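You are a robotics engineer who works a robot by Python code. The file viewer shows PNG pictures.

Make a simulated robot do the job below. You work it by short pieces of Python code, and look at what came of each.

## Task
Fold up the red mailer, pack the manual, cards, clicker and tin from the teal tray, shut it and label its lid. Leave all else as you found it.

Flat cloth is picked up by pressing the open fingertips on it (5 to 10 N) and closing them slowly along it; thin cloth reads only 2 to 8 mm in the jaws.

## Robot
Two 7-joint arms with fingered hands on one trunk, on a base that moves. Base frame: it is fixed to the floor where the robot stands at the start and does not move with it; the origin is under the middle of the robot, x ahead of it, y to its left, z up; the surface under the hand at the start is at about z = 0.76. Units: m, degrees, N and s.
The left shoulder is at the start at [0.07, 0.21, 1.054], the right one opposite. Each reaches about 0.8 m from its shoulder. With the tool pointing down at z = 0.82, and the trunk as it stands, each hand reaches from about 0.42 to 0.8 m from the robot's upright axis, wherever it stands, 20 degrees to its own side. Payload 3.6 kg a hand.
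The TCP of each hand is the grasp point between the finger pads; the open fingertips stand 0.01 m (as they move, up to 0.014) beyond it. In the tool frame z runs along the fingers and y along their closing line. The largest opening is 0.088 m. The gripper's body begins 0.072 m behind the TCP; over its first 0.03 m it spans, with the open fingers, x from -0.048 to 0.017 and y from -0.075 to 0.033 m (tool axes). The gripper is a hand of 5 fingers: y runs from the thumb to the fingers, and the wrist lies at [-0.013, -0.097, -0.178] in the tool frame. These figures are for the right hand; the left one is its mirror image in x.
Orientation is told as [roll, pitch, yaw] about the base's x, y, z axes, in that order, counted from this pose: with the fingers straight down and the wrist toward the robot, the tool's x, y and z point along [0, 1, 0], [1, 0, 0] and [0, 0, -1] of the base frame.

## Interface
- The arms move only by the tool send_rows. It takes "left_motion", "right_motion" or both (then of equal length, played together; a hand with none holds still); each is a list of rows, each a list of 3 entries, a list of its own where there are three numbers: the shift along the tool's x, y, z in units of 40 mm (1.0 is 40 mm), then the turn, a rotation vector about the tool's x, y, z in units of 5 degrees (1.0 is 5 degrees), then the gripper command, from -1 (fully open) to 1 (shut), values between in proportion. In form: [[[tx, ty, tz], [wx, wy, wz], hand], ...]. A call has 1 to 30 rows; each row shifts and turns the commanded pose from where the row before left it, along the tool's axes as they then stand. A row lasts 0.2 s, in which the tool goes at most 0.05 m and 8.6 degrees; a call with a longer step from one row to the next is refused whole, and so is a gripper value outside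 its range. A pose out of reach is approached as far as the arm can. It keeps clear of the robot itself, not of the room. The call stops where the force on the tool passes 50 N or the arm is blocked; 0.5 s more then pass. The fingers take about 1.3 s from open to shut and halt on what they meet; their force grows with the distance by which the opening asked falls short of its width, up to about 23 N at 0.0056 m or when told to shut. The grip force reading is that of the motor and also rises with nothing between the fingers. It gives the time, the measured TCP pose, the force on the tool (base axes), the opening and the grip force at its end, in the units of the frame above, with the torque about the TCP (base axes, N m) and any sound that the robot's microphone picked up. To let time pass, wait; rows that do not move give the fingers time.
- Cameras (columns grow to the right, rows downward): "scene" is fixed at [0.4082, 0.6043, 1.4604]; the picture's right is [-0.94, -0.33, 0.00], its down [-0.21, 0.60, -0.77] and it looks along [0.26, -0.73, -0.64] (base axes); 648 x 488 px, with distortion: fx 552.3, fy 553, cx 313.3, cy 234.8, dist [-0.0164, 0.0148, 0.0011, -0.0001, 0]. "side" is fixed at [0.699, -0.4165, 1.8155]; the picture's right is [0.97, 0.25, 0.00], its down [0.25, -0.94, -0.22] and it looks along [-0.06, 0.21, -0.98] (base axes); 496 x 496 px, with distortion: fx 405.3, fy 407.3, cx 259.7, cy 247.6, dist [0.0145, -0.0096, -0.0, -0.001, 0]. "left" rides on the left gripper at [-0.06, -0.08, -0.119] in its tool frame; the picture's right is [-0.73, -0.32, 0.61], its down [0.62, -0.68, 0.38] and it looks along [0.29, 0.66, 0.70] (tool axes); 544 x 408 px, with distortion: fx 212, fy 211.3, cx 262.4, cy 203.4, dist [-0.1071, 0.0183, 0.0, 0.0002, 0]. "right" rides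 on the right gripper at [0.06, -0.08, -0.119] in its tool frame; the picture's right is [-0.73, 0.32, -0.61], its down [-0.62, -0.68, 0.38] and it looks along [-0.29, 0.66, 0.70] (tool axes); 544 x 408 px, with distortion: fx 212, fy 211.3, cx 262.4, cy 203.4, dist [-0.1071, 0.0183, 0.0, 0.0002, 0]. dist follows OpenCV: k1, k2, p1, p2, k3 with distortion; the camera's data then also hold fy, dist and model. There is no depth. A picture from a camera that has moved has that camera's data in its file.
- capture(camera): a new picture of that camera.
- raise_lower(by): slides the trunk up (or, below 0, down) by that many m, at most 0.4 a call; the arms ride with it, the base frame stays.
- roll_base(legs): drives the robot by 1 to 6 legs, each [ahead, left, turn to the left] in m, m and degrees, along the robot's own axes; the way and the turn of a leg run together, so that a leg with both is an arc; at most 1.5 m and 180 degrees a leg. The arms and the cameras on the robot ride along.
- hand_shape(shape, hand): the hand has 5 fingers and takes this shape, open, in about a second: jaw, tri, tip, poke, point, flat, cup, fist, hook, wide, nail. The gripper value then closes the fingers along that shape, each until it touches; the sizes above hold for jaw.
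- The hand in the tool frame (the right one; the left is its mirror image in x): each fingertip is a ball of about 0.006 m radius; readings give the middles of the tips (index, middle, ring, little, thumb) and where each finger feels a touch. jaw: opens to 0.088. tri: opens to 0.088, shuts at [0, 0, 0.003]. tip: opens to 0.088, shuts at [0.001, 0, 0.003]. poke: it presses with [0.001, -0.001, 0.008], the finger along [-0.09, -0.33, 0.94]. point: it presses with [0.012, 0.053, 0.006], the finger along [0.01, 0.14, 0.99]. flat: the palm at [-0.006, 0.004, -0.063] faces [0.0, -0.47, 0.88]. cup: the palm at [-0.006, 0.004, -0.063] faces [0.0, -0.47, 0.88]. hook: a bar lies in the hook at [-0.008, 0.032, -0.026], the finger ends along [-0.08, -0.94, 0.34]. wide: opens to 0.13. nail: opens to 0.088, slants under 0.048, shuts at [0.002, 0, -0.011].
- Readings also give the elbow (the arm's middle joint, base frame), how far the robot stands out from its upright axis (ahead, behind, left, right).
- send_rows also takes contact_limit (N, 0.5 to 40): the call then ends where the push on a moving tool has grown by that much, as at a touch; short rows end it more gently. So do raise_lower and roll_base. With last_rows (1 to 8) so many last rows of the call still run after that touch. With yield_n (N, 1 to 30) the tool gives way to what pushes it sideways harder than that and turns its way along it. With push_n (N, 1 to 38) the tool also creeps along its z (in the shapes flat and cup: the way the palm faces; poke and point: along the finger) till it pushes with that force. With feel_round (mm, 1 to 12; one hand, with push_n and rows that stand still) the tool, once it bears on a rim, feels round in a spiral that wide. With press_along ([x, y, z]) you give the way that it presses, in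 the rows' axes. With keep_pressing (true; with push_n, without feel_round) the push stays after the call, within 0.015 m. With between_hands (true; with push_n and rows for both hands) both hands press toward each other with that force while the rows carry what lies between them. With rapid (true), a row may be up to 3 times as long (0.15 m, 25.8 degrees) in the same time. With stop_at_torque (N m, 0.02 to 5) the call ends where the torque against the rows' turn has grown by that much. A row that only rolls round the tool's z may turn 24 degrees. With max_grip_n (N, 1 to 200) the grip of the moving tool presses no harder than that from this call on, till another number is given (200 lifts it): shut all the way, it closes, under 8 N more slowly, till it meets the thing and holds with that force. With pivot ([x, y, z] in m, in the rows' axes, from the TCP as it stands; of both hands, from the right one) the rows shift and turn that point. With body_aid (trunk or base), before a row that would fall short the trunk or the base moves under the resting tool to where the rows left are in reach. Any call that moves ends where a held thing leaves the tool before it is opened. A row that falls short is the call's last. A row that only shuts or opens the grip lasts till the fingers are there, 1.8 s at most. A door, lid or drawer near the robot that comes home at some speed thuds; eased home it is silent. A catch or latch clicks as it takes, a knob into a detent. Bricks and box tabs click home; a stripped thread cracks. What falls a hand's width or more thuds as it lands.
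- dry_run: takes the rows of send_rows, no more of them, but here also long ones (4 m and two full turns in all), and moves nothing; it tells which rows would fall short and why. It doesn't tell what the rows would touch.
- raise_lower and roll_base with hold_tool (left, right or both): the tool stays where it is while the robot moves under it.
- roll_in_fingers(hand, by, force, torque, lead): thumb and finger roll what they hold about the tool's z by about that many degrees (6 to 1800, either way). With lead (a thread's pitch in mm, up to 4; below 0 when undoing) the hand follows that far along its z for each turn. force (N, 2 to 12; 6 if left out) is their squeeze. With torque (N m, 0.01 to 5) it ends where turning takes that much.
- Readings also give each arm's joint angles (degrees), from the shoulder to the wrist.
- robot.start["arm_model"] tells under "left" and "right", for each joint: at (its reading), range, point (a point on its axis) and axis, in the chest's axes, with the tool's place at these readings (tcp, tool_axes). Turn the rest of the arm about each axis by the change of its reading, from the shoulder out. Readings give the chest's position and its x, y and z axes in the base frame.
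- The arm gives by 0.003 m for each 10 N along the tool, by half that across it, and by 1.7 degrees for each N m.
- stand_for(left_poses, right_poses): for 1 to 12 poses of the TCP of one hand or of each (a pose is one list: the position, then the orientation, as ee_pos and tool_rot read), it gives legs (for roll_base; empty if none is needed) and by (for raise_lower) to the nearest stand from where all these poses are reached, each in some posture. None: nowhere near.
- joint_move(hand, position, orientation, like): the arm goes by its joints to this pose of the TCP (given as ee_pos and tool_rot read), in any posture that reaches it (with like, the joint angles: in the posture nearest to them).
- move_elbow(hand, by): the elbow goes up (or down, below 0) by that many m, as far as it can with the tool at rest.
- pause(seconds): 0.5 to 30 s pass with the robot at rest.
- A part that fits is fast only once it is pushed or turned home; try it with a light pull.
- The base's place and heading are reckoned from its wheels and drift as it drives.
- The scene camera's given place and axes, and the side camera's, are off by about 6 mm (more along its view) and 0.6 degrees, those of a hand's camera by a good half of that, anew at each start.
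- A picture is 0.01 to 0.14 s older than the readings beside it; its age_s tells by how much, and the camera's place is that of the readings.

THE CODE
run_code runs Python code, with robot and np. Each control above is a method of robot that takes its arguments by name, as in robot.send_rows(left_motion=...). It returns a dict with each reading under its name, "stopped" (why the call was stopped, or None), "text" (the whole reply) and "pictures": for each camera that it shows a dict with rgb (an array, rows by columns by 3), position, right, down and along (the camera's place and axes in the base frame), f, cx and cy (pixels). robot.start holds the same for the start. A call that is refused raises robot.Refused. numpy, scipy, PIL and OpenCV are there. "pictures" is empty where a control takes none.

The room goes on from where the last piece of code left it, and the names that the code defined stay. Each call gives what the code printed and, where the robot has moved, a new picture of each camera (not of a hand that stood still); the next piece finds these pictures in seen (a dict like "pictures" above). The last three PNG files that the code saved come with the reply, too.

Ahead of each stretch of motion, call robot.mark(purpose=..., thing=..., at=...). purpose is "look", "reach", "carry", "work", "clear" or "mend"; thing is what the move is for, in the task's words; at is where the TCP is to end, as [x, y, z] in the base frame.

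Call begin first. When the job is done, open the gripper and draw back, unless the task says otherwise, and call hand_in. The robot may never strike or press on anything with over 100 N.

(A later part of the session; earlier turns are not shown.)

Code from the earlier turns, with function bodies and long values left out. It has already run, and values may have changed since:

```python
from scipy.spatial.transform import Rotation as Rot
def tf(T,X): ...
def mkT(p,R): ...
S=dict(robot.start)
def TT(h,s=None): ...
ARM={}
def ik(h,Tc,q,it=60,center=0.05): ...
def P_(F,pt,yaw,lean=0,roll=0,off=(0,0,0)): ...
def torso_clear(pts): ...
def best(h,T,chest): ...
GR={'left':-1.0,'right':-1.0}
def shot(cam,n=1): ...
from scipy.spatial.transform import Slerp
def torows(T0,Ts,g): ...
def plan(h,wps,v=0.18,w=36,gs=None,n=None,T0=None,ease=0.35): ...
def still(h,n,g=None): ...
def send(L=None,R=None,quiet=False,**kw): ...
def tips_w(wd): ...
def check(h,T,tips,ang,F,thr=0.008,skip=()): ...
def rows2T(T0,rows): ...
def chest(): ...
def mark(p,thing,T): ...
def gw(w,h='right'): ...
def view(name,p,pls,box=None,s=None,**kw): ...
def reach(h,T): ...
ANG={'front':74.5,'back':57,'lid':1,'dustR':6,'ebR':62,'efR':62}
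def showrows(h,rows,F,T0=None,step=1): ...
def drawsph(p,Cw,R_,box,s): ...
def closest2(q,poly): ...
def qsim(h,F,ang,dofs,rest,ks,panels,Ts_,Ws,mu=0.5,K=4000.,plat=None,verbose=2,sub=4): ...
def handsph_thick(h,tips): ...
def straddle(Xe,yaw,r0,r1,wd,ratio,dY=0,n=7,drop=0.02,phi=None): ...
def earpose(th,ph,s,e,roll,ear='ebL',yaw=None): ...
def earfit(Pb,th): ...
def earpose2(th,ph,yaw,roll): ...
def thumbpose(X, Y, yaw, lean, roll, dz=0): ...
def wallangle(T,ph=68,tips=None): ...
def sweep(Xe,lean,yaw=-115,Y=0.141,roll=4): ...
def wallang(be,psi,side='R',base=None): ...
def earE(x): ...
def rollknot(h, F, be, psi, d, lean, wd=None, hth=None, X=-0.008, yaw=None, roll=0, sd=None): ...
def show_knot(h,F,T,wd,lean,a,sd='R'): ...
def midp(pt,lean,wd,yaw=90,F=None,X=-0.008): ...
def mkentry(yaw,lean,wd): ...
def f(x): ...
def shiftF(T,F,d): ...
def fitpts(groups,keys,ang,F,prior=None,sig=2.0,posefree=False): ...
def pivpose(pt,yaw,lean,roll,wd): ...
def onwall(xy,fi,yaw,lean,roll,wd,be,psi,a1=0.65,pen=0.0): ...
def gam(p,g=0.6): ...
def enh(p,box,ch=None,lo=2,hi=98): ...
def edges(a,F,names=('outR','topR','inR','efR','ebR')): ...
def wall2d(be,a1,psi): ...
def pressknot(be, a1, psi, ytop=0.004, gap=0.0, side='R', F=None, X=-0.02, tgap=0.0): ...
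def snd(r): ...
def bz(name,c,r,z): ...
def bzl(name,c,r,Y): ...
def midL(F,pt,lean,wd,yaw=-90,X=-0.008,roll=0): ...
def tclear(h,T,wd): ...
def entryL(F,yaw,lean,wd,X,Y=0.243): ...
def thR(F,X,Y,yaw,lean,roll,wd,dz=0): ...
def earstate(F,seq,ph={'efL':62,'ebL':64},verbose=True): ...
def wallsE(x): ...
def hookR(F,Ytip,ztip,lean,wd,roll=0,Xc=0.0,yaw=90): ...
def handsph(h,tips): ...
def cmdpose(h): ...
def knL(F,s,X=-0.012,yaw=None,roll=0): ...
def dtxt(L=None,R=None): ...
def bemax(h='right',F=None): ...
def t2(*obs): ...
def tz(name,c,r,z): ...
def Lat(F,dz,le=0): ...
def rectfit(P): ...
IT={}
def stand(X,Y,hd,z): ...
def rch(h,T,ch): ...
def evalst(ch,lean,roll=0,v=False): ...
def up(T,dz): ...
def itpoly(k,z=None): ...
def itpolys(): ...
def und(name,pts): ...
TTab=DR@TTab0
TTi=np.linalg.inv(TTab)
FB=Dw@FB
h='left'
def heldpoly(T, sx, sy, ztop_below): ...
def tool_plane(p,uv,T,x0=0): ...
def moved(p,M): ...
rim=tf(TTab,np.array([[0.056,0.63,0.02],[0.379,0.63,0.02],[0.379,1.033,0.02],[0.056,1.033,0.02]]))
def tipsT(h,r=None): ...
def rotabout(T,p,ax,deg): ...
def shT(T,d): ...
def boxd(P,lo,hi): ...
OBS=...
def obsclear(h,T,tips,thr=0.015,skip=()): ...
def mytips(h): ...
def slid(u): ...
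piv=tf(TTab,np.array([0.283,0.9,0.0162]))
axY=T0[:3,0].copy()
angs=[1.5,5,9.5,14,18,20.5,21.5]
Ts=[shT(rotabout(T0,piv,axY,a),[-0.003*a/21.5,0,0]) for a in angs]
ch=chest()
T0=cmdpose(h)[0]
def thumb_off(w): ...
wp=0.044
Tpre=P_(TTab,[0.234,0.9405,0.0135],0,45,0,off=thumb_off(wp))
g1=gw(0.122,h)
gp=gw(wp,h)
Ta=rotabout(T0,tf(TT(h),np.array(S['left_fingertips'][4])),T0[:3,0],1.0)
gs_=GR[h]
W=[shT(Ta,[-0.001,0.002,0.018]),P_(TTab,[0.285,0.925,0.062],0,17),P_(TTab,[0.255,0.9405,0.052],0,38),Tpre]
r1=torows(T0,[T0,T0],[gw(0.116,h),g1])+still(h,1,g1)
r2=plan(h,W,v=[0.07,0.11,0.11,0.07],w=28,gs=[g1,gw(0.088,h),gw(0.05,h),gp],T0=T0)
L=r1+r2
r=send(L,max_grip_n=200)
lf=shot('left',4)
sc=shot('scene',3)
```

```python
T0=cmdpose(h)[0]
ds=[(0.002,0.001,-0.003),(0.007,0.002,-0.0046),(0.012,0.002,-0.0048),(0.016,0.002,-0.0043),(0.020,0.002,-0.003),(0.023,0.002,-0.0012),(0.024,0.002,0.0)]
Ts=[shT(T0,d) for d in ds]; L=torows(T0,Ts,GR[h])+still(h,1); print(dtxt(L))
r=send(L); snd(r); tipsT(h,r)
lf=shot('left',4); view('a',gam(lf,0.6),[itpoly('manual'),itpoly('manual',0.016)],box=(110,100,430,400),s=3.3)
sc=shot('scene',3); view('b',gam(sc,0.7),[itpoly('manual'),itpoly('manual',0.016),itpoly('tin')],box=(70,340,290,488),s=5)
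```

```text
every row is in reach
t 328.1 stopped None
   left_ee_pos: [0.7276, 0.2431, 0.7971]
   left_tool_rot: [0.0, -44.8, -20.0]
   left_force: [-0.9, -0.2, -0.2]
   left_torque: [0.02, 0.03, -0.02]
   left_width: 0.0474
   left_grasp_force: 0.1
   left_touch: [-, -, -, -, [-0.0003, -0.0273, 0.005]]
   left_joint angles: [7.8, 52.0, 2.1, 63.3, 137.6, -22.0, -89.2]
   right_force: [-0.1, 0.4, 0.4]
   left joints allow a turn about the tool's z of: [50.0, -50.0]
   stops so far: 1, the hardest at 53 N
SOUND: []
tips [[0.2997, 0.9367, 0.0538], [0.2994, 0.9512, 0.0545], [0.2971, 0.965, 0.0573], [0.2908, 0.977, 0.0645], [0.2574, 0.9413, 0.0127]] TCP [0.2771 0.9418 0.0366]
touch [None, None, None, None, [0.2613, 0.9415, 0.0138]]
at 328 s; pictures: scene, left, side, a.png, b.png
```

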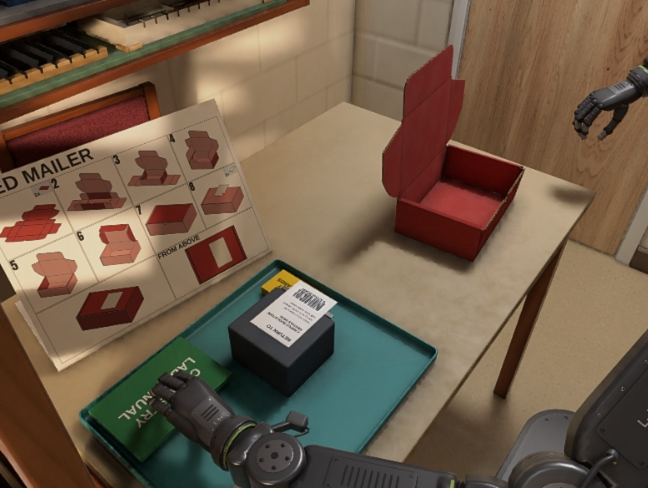

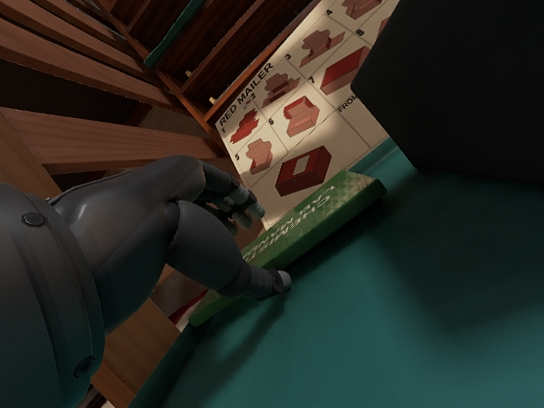

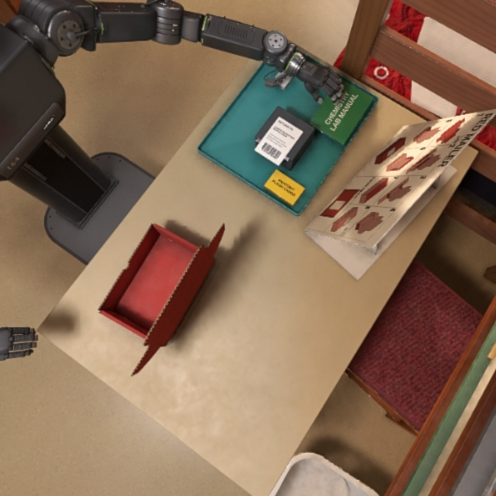

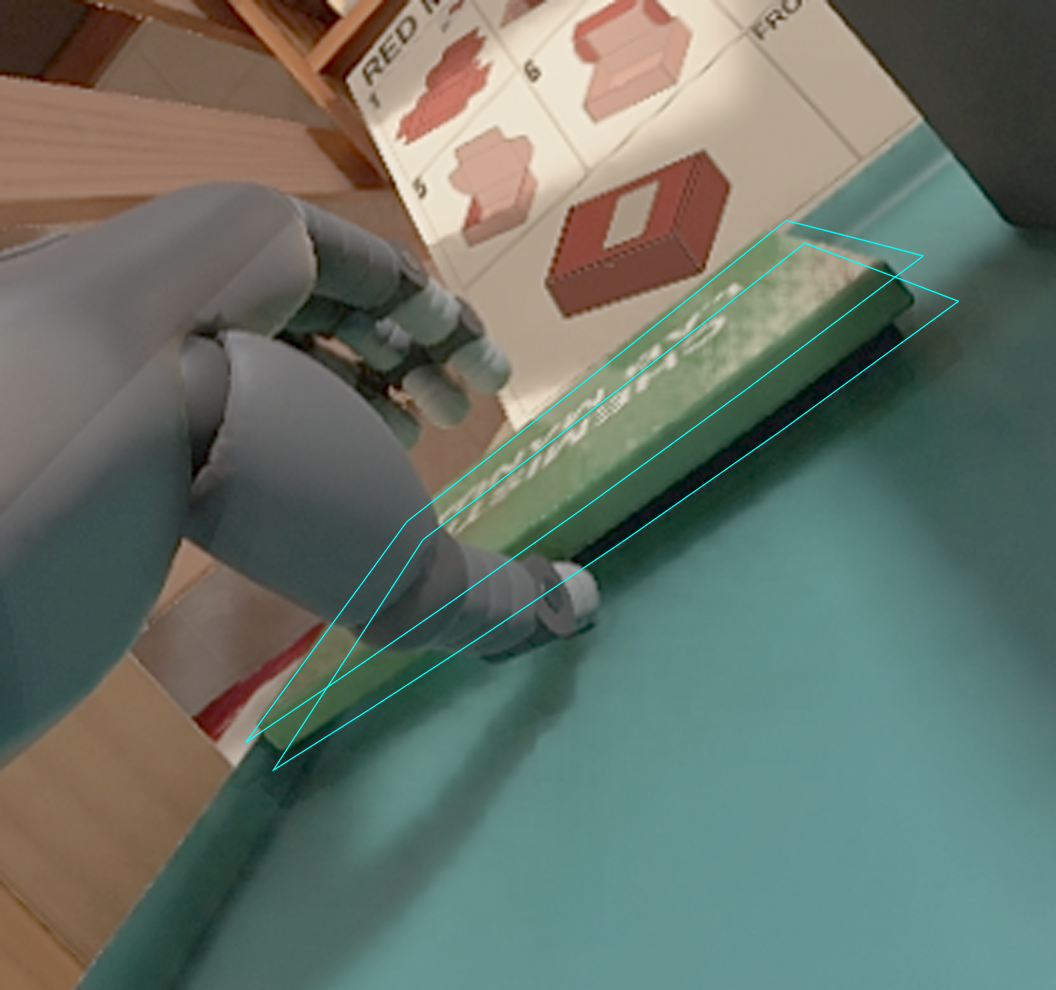

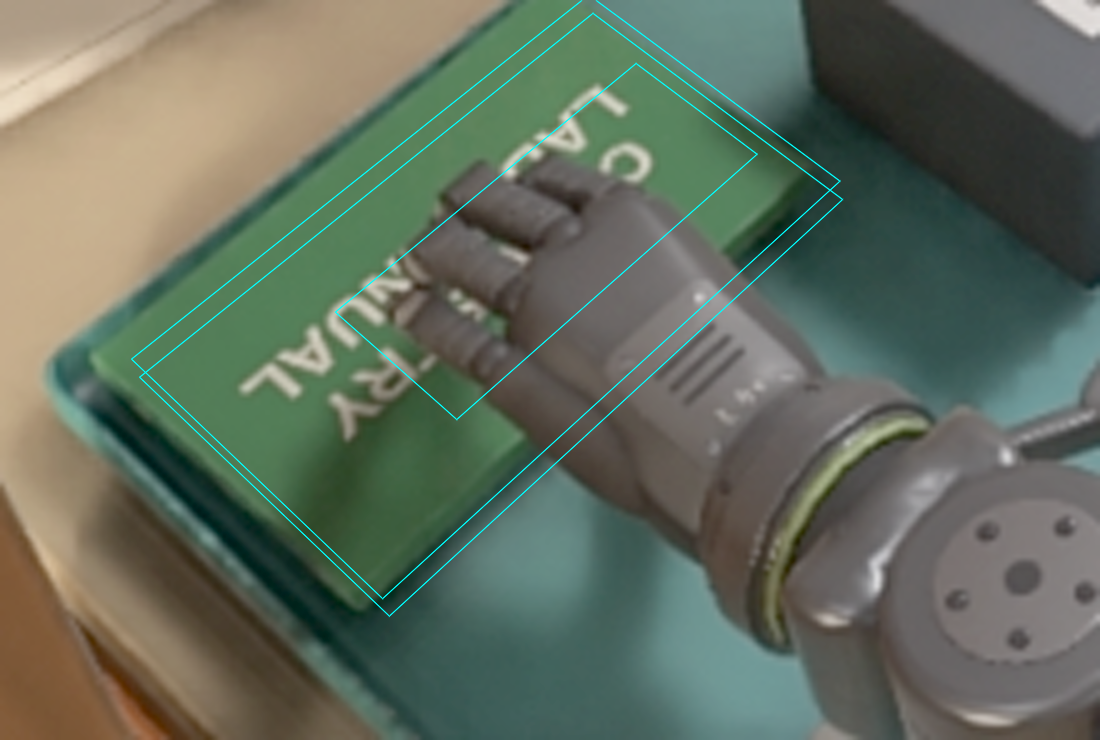

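```python
T0=cmdpose(h)[0]
ds=[(-0.001,0,-0.002),(-0.001,0,-0.0042),(0.001,0,-0.0044),(0.004,0,-0.0044),(0.007,0,-0.0044),(0.009,0,-0.0044),(0.009,0,-0.0044),(0.009,0,-0.0044)]
Ts=[shT(T0,d) for d in ds]; L=torows(T0,Ts,GR[h])
r=send(L); snd(r); tipsT(h,r); print(S['left_fingertips'])
lf=shot('left',4); view('a',gam(lf,0.6),[itpoly('manual',0.014)],box=(200,190,340,330),s=7)
sc=shot('scene',3); view('b',gam(sc,0.7),[itpoly('manual'),itpoly('manual',0.016),itpoly('tin'),rim],box=(70,320,290,488),s=5)
```

```text
t 329.7 stopped None
   left_ee_pos: [0.7355, 0.241, 0.7931]
   left_tool_rot: [0.0, -44.7, -20.0]
   left_force: [-1.5, 0.9, 3.0]
   left_mean force: [-0.97, 0.79, 3.09]
   left_torque: [0.06, 0.07, 0.04]
   left_width: 0.0436
   left_grasp_force: 0.0
   left_touch: [-, -, -, -, [-0.0029, -0.0304, 0.0089]]
   left_joint angles: [11.0, 51.0, 0.8, 60.4, 136.6, -23.1, -89.6]
   right_force: [0.1, -0.4, 0.1]
   left joints allow a turn about the tool's z of: [40.0, -50.0]
   stops so far: 1, the hardest at 53 N
SOUND: []
tips [[0.3078, 0.9374, 0.0497], [0.3075, 0.9519, 0.0504], [0.3053, 0.9657, 0.0533], [0.299, 0.9777, 0.0605], [0.2673, 0.9422, 0.0108]] TCP [0.2853 0.9426 0.0326]
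touch [None, None, None, None, [0.2699, 0.9396, 0.0049]]
[[-0.0052, 0.0281, 0.0037], [0.0093, 0.0284, 0.003], [0.0231, 0.0288, -0.0006], [0.0351, 0.0294, -0.0101], [-0.0003, -0.0281, 0.0028]]
at 330 s; pictures: scene, left, side, a.png, b.png
```

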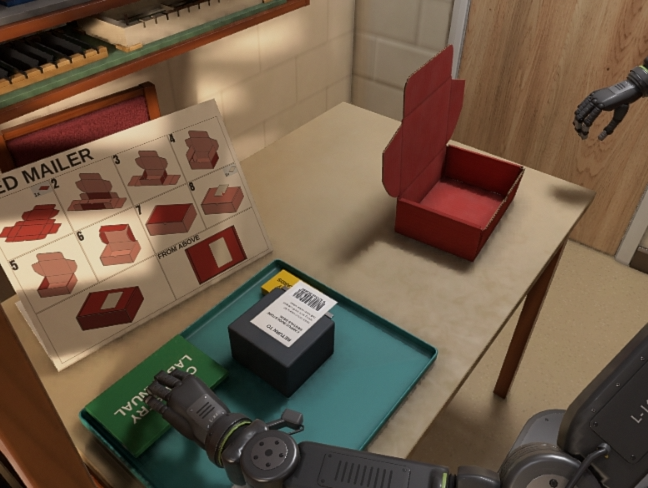

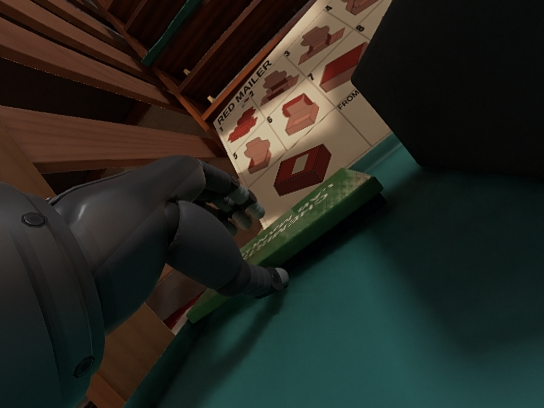

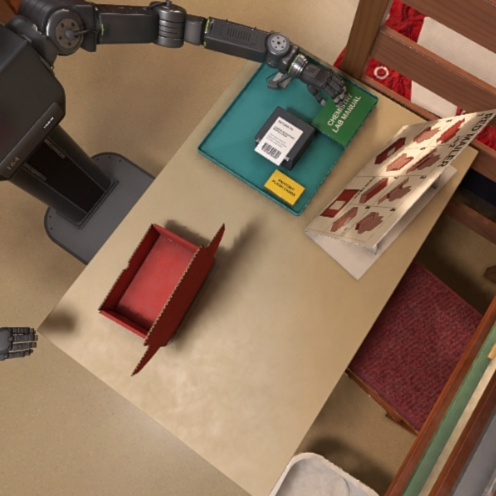

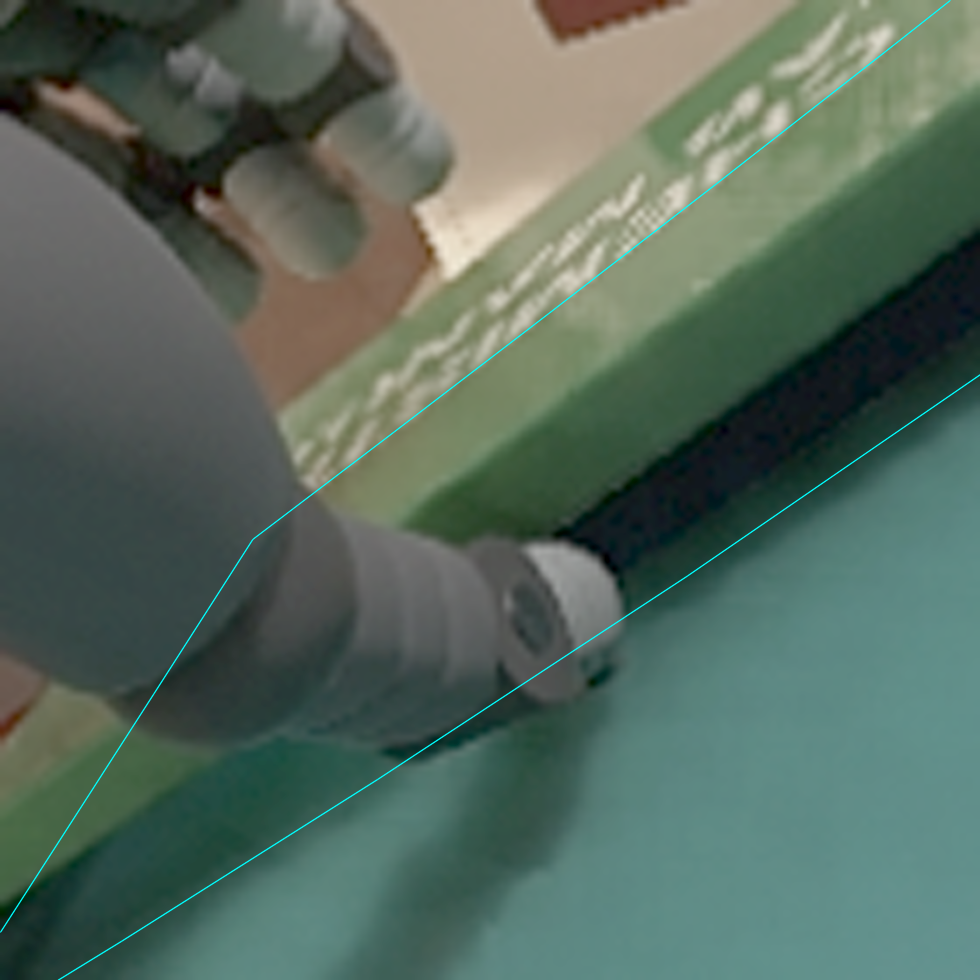

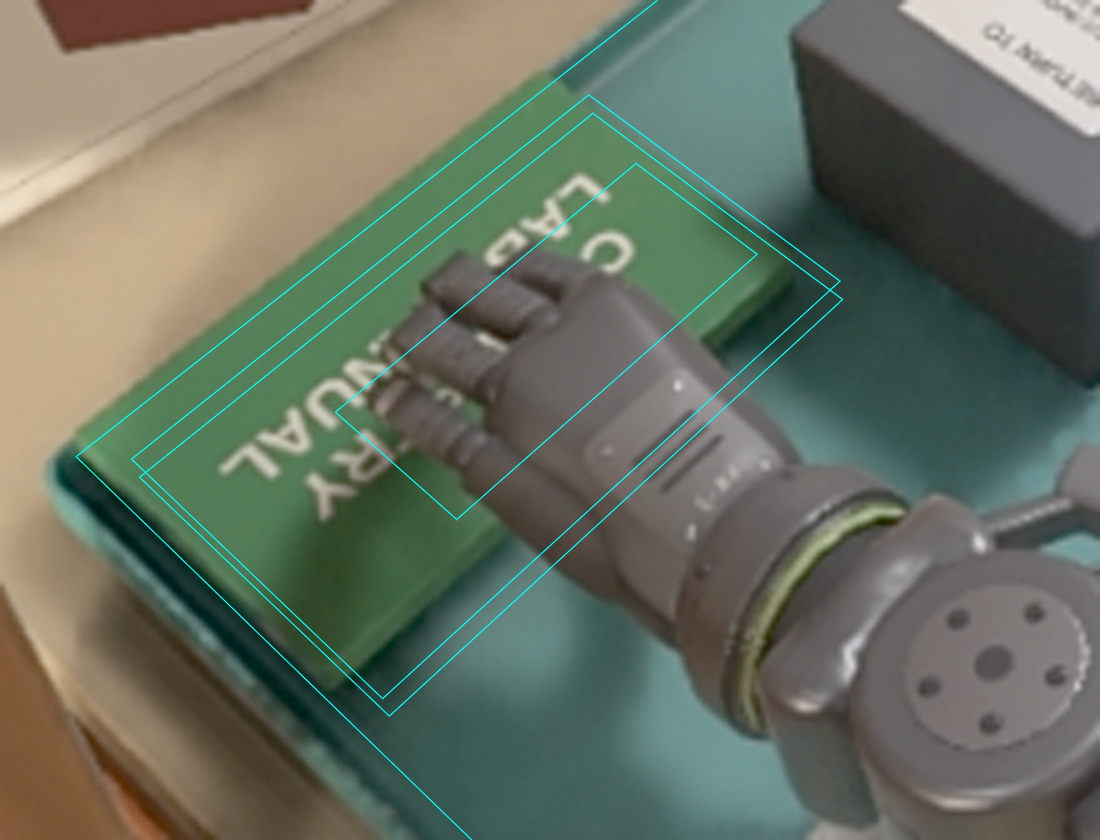

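```python
print('tin base',tz('a',980,322,0.004),tz('a',640,555,0.004))
print('man bottom edge',tz('a',980,228,0.015),tz('a',600,510,0.015),'top',tz('a',980,88,0.024),tz('a',450,490,0.024))
print('corners',tz('b',795,268,0.024),tz('b',330,680,0.024),tz('b',545,72,0.024))
T0=cmdpose(h)[0]
ds=[(0.002,0,0.0003),(0.004,0,0.0004),(0.006,0,0.0005),(0.008,0,0.0006),(0.008,0,0.0006),(0.008,0,0.0006)]
Ts=[shT(T0,d) for d in ds]; L=torows(T0,Ts,GR[h])
r=send(L,contact_limit=3.5); snd(r); tipsT(h,r); print(S['left_fingertips'])
lf=shot('left',4); view('a',gam(lf,0.6),[itpoly('manual',0.014)],box=(200,190,340,330),s=7)
sc=shot('scene',3); view('b',gam(sc,0.7),[itpoly('manual'),itpoly('manual',0.016),itpoly('tin'),rim],box=(70,320,290,488),s=5)
```

```text
tin base [0.2849 0.8993 0.004 ] [0.2857 0.9411 0.004 ]
man bottom edge [0.2743 0.8929 0.015 ] [0.2724 0.9355 0.015 ] top [0.277  0.8855 0.024 ] [0.2757 0.9471 0.024 ]
corners [0.2655 0.863  0.024 ] [0.2667 1.0299 0.024 ] [0.3808 0.8605 0.024 ]
t 331.1 stopped None
   left_ee_pos: [0.7419, 0.2377, 0.7935]
   left_tool_rot: [0.1, -44.7, -20.0]
   left_force: [-1.4, 1.6, 3.1]
   left_mean force: [-1.75, 1.03, 3.24]
   left_torque: [0.01, 0.08, -0.02]
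   left_width: 0.045
   left_grasp_force: 0.0
   left_touch: [-, -, -, -, [-0.0027, -0.0307, 0.0074]]
   left_joint angles: [13.5, 50.5, -0.5, 58.5, 135.7, -23.5, -89.5]
   right_force: [-1.0, -0.2, 0.1]
   left joints allow a turn about the tool's z of: [40.0, -50.0]
   stops so far: 1, the hardest at 53 N
SOUND: []
tips [[0.315, 0.9365, 0.0501], [0.3147, 0.951, 0.0509], [0.3124, 0.9648, 0.0537], [0.3061, 0.9768, 0.0609], [0.2746, 0.9412, 0.0107]] TCP [0.2924 0.9417 0.033 ]
touch [None, None, None, None, [0.2758, 0.9389, 0.0061]]
[[-0.0052, 0.0281, 0.0037], [0.0093, 0.0284, 0.003], [0.0231, 0.0288, -0.0006], [0.0351, 0.0294, -0.0101], [-0.0004, -0.0283, 0.0033]]
at 331 s; pictures: scene, left, side, a.png, b.png
```

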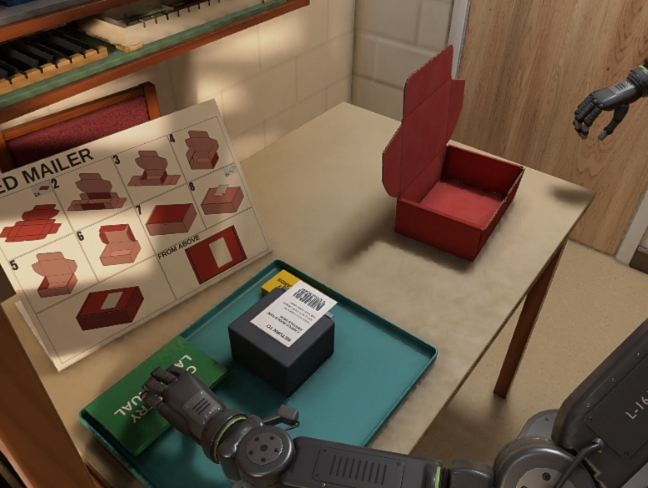

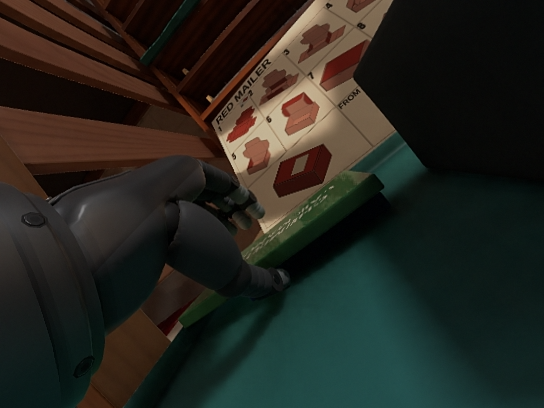

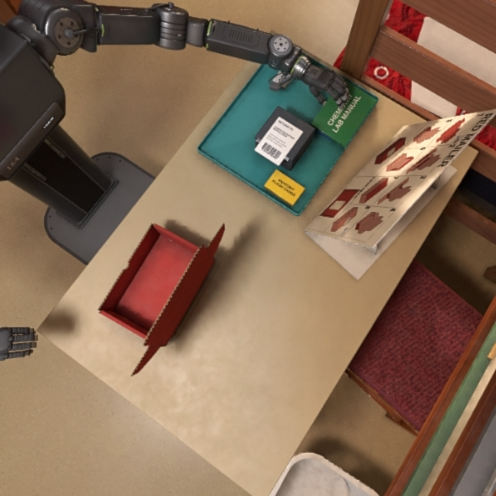

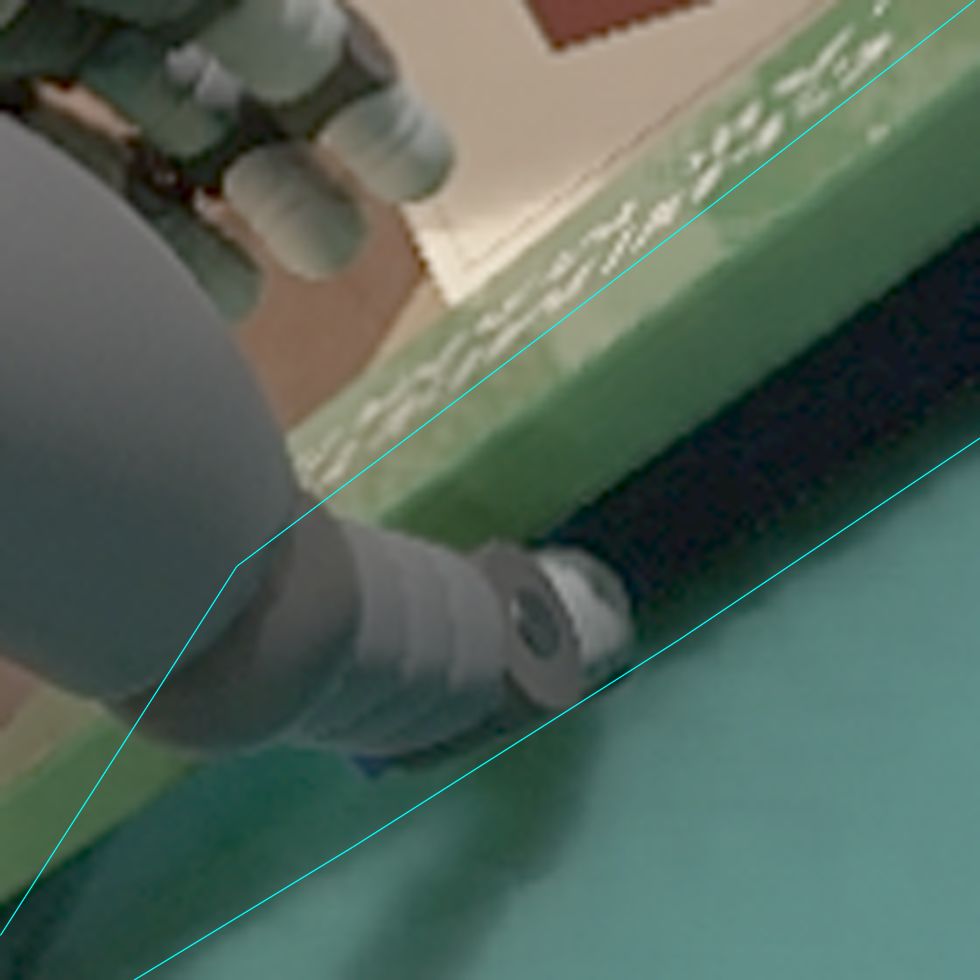

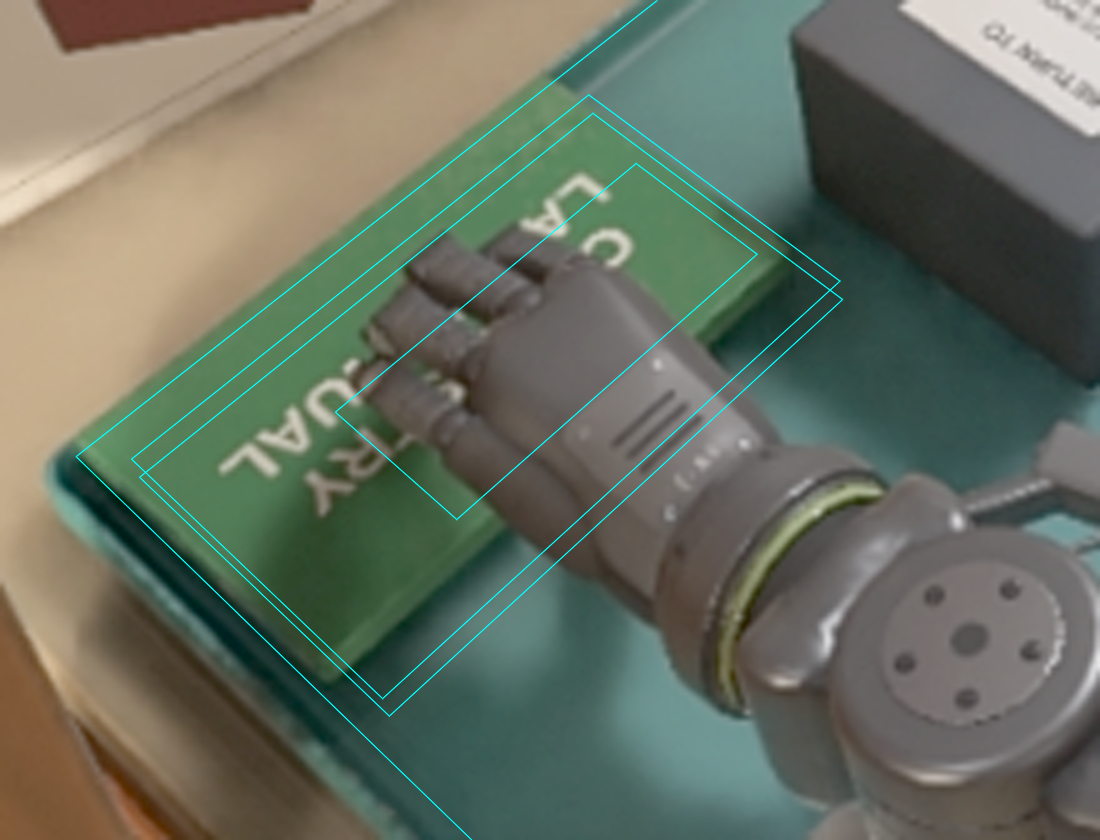

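```python
T0=cmdpose(h)[0]
ds=[(0.0003,0,0.003),(0.0008,0,0.008),(0.0015,0,0.013),(0.004,0,0.0165),(0.007,0,0.0185),(0.008,0,0.019)]
Ts=[shT(T0,d) for d in ds]; L=torows(T0,Ts,[GR[h]]*4+[gw(0.038,h),gw(0.03,h)])+still(h,1,1)
mark('reach','manual',Ts[-1])
r=send(L,max_grip_n=15); snd(r); tipsT(h,r); print(S['left_fingertips'],r.get('left_touch'))
lf=shot('left',4); view('a',gam(lf,0.6),[itpoly('tin')],box=(130,110,430,360),s=3.6)
sc=shot('scene',3); view('b',gam(sc,0.7),[rim],box=(70,320,290,488),s=5)
```

```text
t 333.6 stopped None
   left_ee_pos: [0.7495, 0.2361, 0.8121]
   left_tool_rot: [0.0, -44.9, -20.0]
   left_force: [-2.4, 0.4, 1.0]
   left_torque: [0.01, -0.04, -0.03]
   left_width: 0.0152
   left_grasp_force: 14.8
   left_touch: [[-0.0047, 0.008, 0.0037], [0.0091, 0.008, 0.0027], [0.0229, 0.0064, 0.0018], -, [-0.001, -0.0036, -0.0008]]
   left_joint angles: [15.1, 52.4, -2.7, 59.6, 134.6, -22.2, -86.0]
   right_force: [-0.3, 0.1, -0.1]
   left joints allow a turn about the tool's z of: [40.0, -40.0]
   stops so far: 1, the hardest at 53 N
SOUND: []
tips [[0.3099, 0.9381, 0.0584], [0.3099, 0.9524, 0.0582], [0.3086, 0.9655, 0.0599], [0.3011, 0.9771, 0.0665], [0.2951, 0.9416, 0.0455]] TCP [0.3001 0.9428 0.0516]
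touch [[0.3084, 0.9381, 0.0546], [0.3076, 0.9519, 0.0553], [0.3058, 0.9657, 0.0548], None, [0.297, 0.9418, 0.0496]]
[[-0.0047, 0.0118, 0.0021], [0.0096, 0.0116, 0.0023], [0.0227, 0.0119, 0.0002], [0.0343, 0.0113, -0.0098], [-0.0012, -0.0079, 0.0008]] [[-0.0047, 0.008, 0.0037], [0.0091, 0.008, 0.0027], [0.0229, 0.0064, 0.0018], None, [-0.001, -0.0036, -0.0008]]
at 334 s; pictures: scene, left, side, a.png, b.png
```

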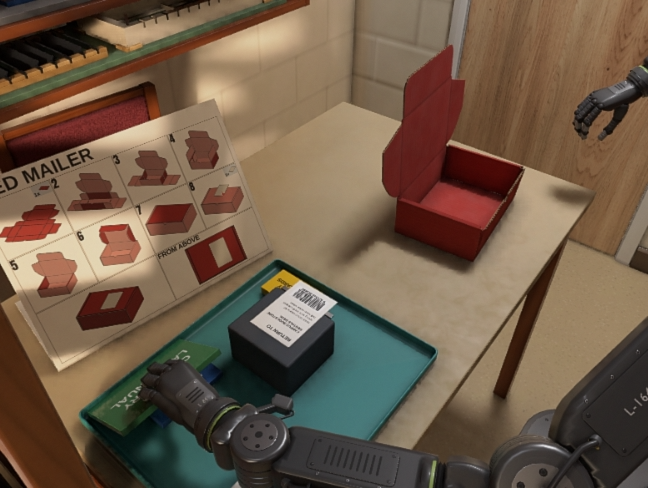

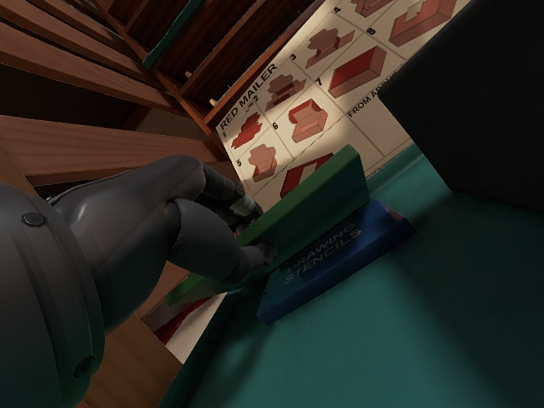

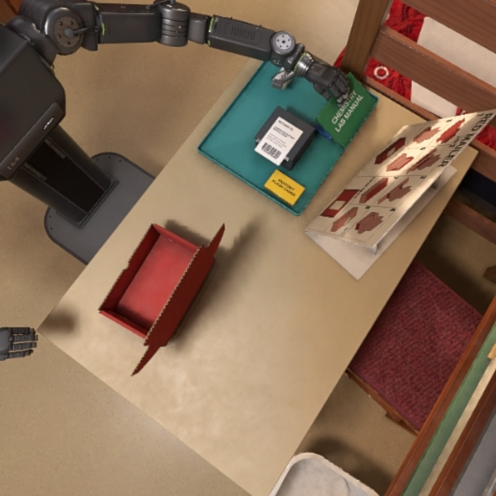

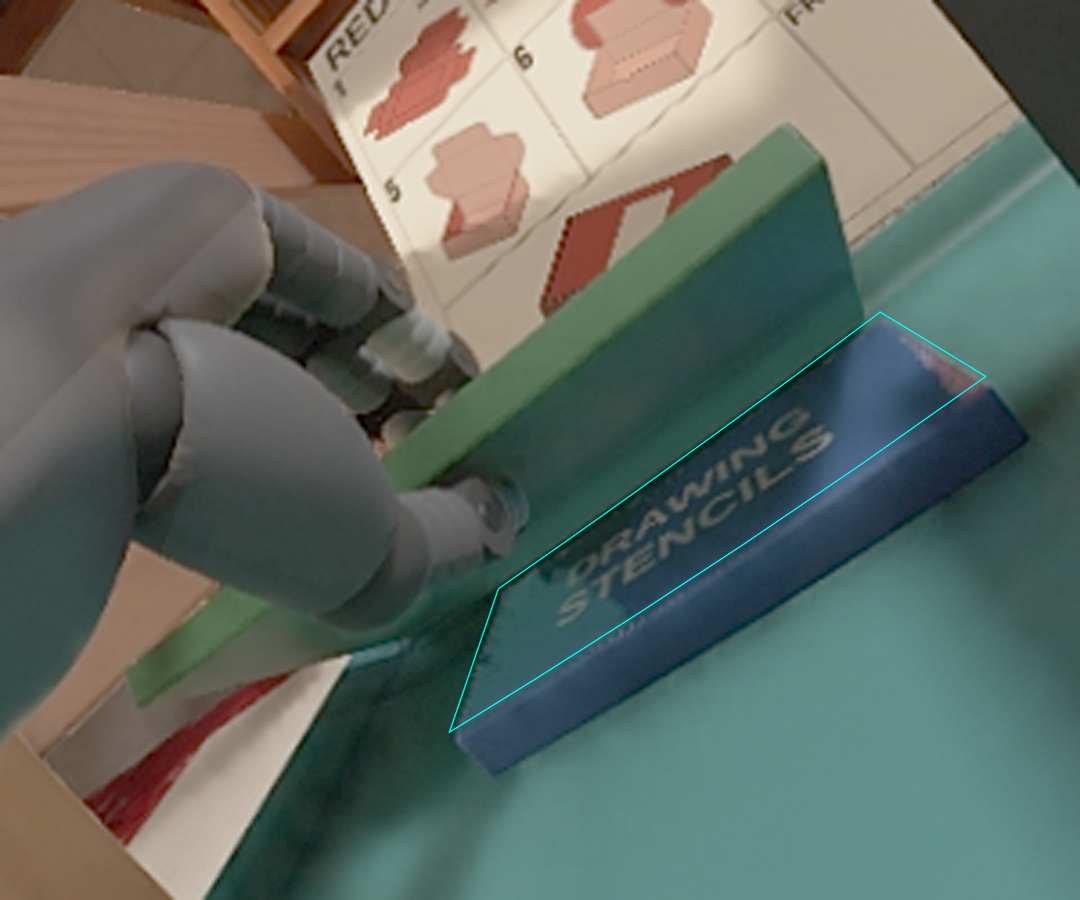

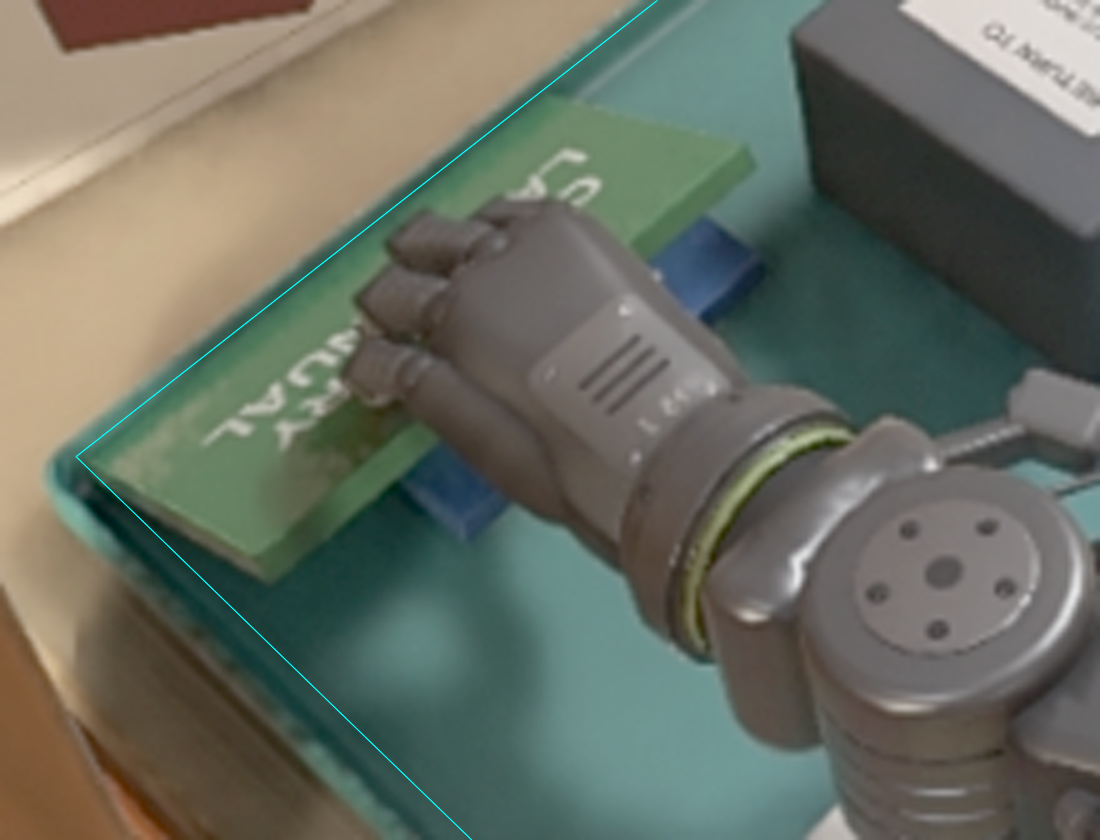

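```python
tp=tips_w(0.010)
for lam in (25,35,45,55):
    T=P_(FB,[0.074-0.091*np.sin(np.radians(lam)),-0.003,0.091*np.cos(np.radians(lam))+0.004],0,lam)
    print('A',lam,check(h,T,tp,ANG,FB,0.02,('base',)))
for (x,z) in [(-0.005,0.05),(-0.018,0.03),(-0.023,0.008),(-0.043,0.007)]:
    for lam in (0,10,20,30):
        T=P_(FB,[x,-0.003,z],0,lam,0,off=thumb_off(0.035)); print('B',x,z,lam,check(h,T,tips_w(0.035),ANG,FB,0.015,('base',)))
def scanq(h,T,ch,n=24):
    Tc=np.linalg.inv(ch)@T; rng=np.random.default_rng(0); out=[]
    for i in range(n):
        a=ARM[h]; s=a['lo']+(a['hi']-a['lo'])*rng.uniform(0.15,0.85,7)
        q,e,m,pts=ik(h,Tc,s,40)
        if e<0.002: out.append((round(float(min(m,torso_clear(pts)*500)),1),np.degrees(q).round(0).tolist()))
    return sorted(out,reverse=True)[:1]
PA={'up':P_(FB,[0.0,0,0.20],0,15),'A35':P_(FB,[0.022,0,0.079],0,35),'B20':P_(FB,[0.0,0,0.04],0,20),'B10':P_(FB,[-0.02,0,0.012],0,8)}
for st in [(-0.30,0.37,0,1.09),(-0.30,0.37,0,1.0),(-0.30,0.37,0,1.2),(-0.36,0.30,0,1.09),(-0.34,0.22,0,1.09)]:
    print(st)
    for k,T in PA.items(): print('   ',k,round(rch(h,T,stand(*st)),3),scanq(h,T,stand(*st),12))
```

```text
A 25 {}
A 35 {}
A 45 {'front': ('ring0', 11)}
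A 55 {'front': ('thumbP', 1)}
B -0.005 0.05 0 {'back': ('middleP', 14), 'lid': ('middleP', 14)}
B -0.005 0.05 10 {}
B -0.005 0.05 20 {}
B -0.005 0.05 30 {}
B -0.018 0.03 0 {}
B -0.018 0.03 10 {}
B -0.018 0.03 20 {}
B -0.018 0.03 30 {'front': ('ring0', 13)}
B -0.023 0.008 0 {'table': ('middle', 3)}
B -0.023 0.008 10 {'front': ('ring0', 11), 'table': ('thumb', 4)}
B -0.023 0.008 20 {'front': ('ring0', 2), 'table': ('thumb', 4)}
B -0.023 0.008 30 {'front': ('ring0', 6), 'table': ('thumb', 4)}
B -0.043 0.007 0 {'table': ('middle', 2)}
B -0.043 0.007 10 {'front': ('ring0', 13), 'table': ('thumb', 3)}
B -0.043 0.007 20 {'front': ('thumbP', 8), 'table': ('thumb', 3)}
B -0.043 0.007 30 {'front': ('thumbP', -5), 'table': ('thumb', 3)}
(-0.3, 0.37, 0, 1.09)
    up 0.425 [(11.2, [127.0, -8.0, -121.0, 101.0, -109.0, 70.0, -61.0])]
    A35 0.442 [(3.1, [16.0, -16.0, -47.0, 96.0, -55.0, -71.0, 50.0])]
    B20 0.445 [(4.1, [103.0, -15.0, -132.0, 95.0, -133.0, 77.0, -45.0])]
    B10 0.451 [(8.7, [98.0, -11.0, -127.0, 93.0, -128.0, 72.0, -53.0])]
(-0.3, 0.37, 0, 1.0)
    up 0.439 [(11.1, [137.0, -4.0, -116.0, 97.0, -97.0, 70.0, -73.0])]
    A35 0.418 [(2.2, [125.0, -18.0, -131.0, 102.0, -128.0, 79.0, -40.0])]
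    B20 0.422 [(7.6, [119.0, -13.0, -127.0, 101.0, -122.0, 73.0, -48.0])]
    B10 0.429 [(11.0, [114.0, -9.0, -123.0, 100.0, -115.0, 70.0, -56.0])]
(-0.3, 0.37, 0, 1.2)
    up 0.434 [(8.5, [111.0, -11.0, -127.0, 98.0, -124.0, 73.0, -51.0])]
    A35 0.492 [(2.4, [15.0, -11.0, -52.0, 80.0, -59.0, -64.0, 71.0])]
    B20 0.493 [(3.0, [81.0, -14.0, -134.0, 80.0, -149.0, 78.0, -47.0])]
    B10 0.499 [(9.1, [77.0, -10.0, -128.0, 78.0, -144.0, 72.0, -56.0])]
(-0.36, 0.3, 0, 1.09)
    up 0.425 [(13.4, [121.0, 6.0, -121.0, 101.0, -118.0, 68.0, -70.0])]
    A35 0.44 [(14.9, [22.0, -8.0, -39.0, 97.0, -43.0, -66.0, 46.0])]
    B20 0.443 [(8.9, [100.0, 1.0, -130.0, 96.0, -144.0, 72.0, -53.0])]
    B10 0.451 [(13.2, [95.0, 4.0, -125.0, 93.0, -136.0, 68.0, -63.0])]
(-0.34, 0.22, 0, 1.09)
    up 0.368 [(11.7, [123.0, 22.0, -123.0, 115.0, -125.0, 69.0, -70.0])]
    A35 0.385 [(15.9, [15.0, 1.0, -33.0, 111.0, -35.0, -65.0, 39.0])]
    B20 0.389 [(6.5, [101.0, 15.0, -133.0, 110.0, -153.0, 74.0, -51.0])]
    B10 0.397 [(11.0, [95.0, 19.0, -125.0, 108.0, -145.0, 70.0, -62.0])]
at 334 s; pictures: none, as the robot has not moved
```

```python
T0=cmdpose(h)[0]
def carry_wps(yw,lamA=32,lamC=18):
    return [shT(T0,[-0.006,0,0.03]),P_(TTab,[0.265,0.94,0.14],0,33),P_(TTab,[0.19,0.88,0.20],-5,22),P_(TTab,[0.15,0.70,0.215],-10,lamC),P_(FB,[-0.03,0.16,0.21],yw-3,lamC),P_(FB,[-0.005,0,0.195],yw,lamC),
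      P_(FB,[0.012,0,0.12],yw,(lamC+lamA)/2),P_(FB,[0.024,0,0.081],yw,lamA),P_(FB,[0.005,0,0.055],yw,lamA-8),P_(FB,[-0.003,0,0.018],yw,15),P_(FB,[-0.025,0,0.015],yw,10),P_(FB,[-0.02,0,0.12],yw,0)]
def longrows(T0,W,g,sub=2):
    Ts=[];A=T0
    for B in W:
        sl=Slerp([0,1],Rot.from_matrix([A[:3,:3],B[:3,:3]]))
        for u in np.arange(1,sub+1)/sub: Ts.append(mkT(A[:3,3]*(1-u)+B[:3,3]*u,sl(u).as_matrix()))
        A=B
    return torows(T0,Ts,g)
for yw,lamA in [(0,32),(-8,32),(0,22)]:
    d=robot.dry_run(left_motion=longrows(T0,carry_wps(yw,lamA),1)); print(yw,lamA,d['text'][:900]); print()
```

```text
0 32 left hand would fall short: row 9, 10, 11, 12, 13, 14, 15, 16, 17, 18, 19, 20, 21, 22, 23, 24 (row 9: joint 4 at its end (1 is at the shoulder); short by 0.034 m and 2.0 degrees; another posture of the arm reaches the last pose; with body_aid the robot looks for a place from which the rows are in reach)
left fingertips at the last pose, as now bent (base frame): [[0.414, -0.361, 0.881], [0.418, -0.348, 0.881], [0.422, -0.334, 0.883], [0.424, -0.322, 0.893], [0.397, -0.352, 0.883]]

-8 32 left hand would fall short: row 9, 10, 11, 12, 13, 14, 15, 16, 17, 18, 19, 20, 21, 22, 23, 24 (row 9: joint 4 at its end (1 is at the shoulder); short by 0.012 m and 0.0 degrees; another posture of the arm reaches the last pose; with body_aid the robot looks for a place from which the rows are in reach)
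left fingertips at the last pose, as now bent (base frame): [[0.413, -0.362, 0.881], [0.419, -0.35, 0.881], [0.424, -0.337, 0.883], [0.428, -0.325, 0.893], [0.397, -0.351, 0.883]]

0 22 left hand would fall short: row 9, 10, 11, 12, 13, 14, 15, 16, 17, 18, 19, 20, 21, 22, 23, 24 (row 9: joint 4 at its end (1 is at the shoulder); short by 0.034 m and 2.0 degrees; another posture of the arm reaches the last pose; with body_aid the robot looks for a place from which the rows are in reach)
left fingertips at the last pose, as now bent (base frame): [[0.414, -0.361, 0.881], [0.418, -0.348, 0.881], [0.422, -0.334, 0.883], [0.424, -0.322, 0.893], [0.396, -0.352, 0.883]]
at 334 s; pictures: scene, side
```

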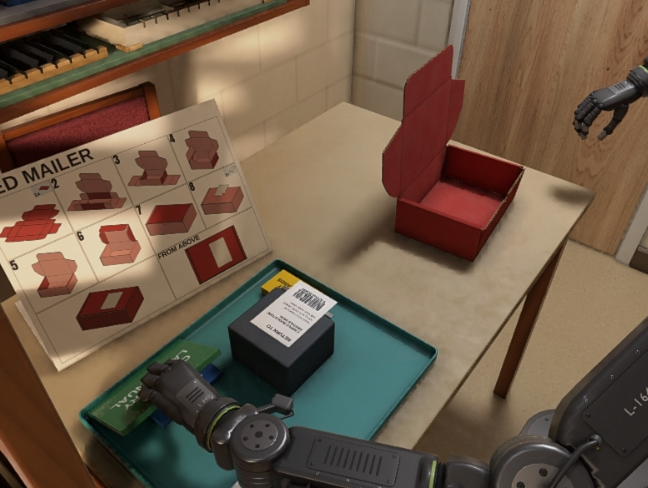

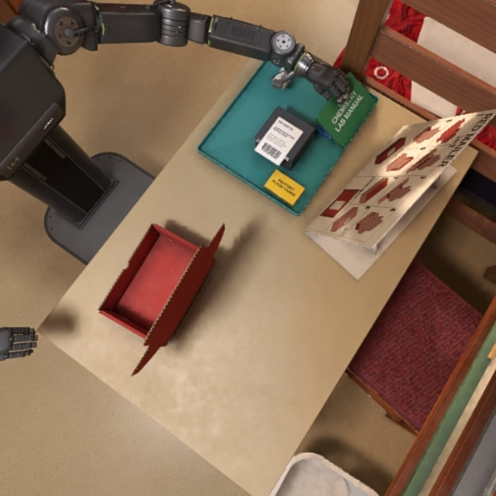

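```python
def carry_wps(yw,lamA=32,lamC=6):
    return [shT(T0,[-0.006,0,0.03]),P_(TTab,[0.275,0.94,0.14],0,30),P_(TTab,[0.26,0.89,0.21],-3,14),P_(TTab,[0.235,0.70,0.22],-6,lamC),P_(FB,[0.015,0.19,0.21],yw-3,lamC),P_(FB,[0.015,0,0.195],yw,lamC),
      P_(FB,[0.02,0,0.12],yw,(lamC+lamA)/2),P_(FB,[0.074-0.091*np.sin(np.radians(lamA)),0,0.091*np.cos(np.radians(lamA))+0.004],yw,lamA),P_(FB,[0.005,0,0.055],yw,min(lamA,22)),P_(FB,[-0.003,0,0.018],yw,15),P_(FB,[-0.025,0,0.015],yw,10),P_(FB,[-0.02,0,0.12],yw,0)]
for yw,lamA in [(0,32),(-8,32),(0,22),(-8,22),(-8,15)]:
    d=robot.dry_run(left_motion=longrows(T0,carry_wps(yw,lamA),1)); print(yw,lamA,d['text'].split('\n')[0][:400]); print()
```

```text
0 32 every row is in reach

-8 32 every row is in reach

0 22 every row is in reach

-8 22 every row is in reach

-8 15 every row is in reach
at 334 s; pictures: scene, side
```

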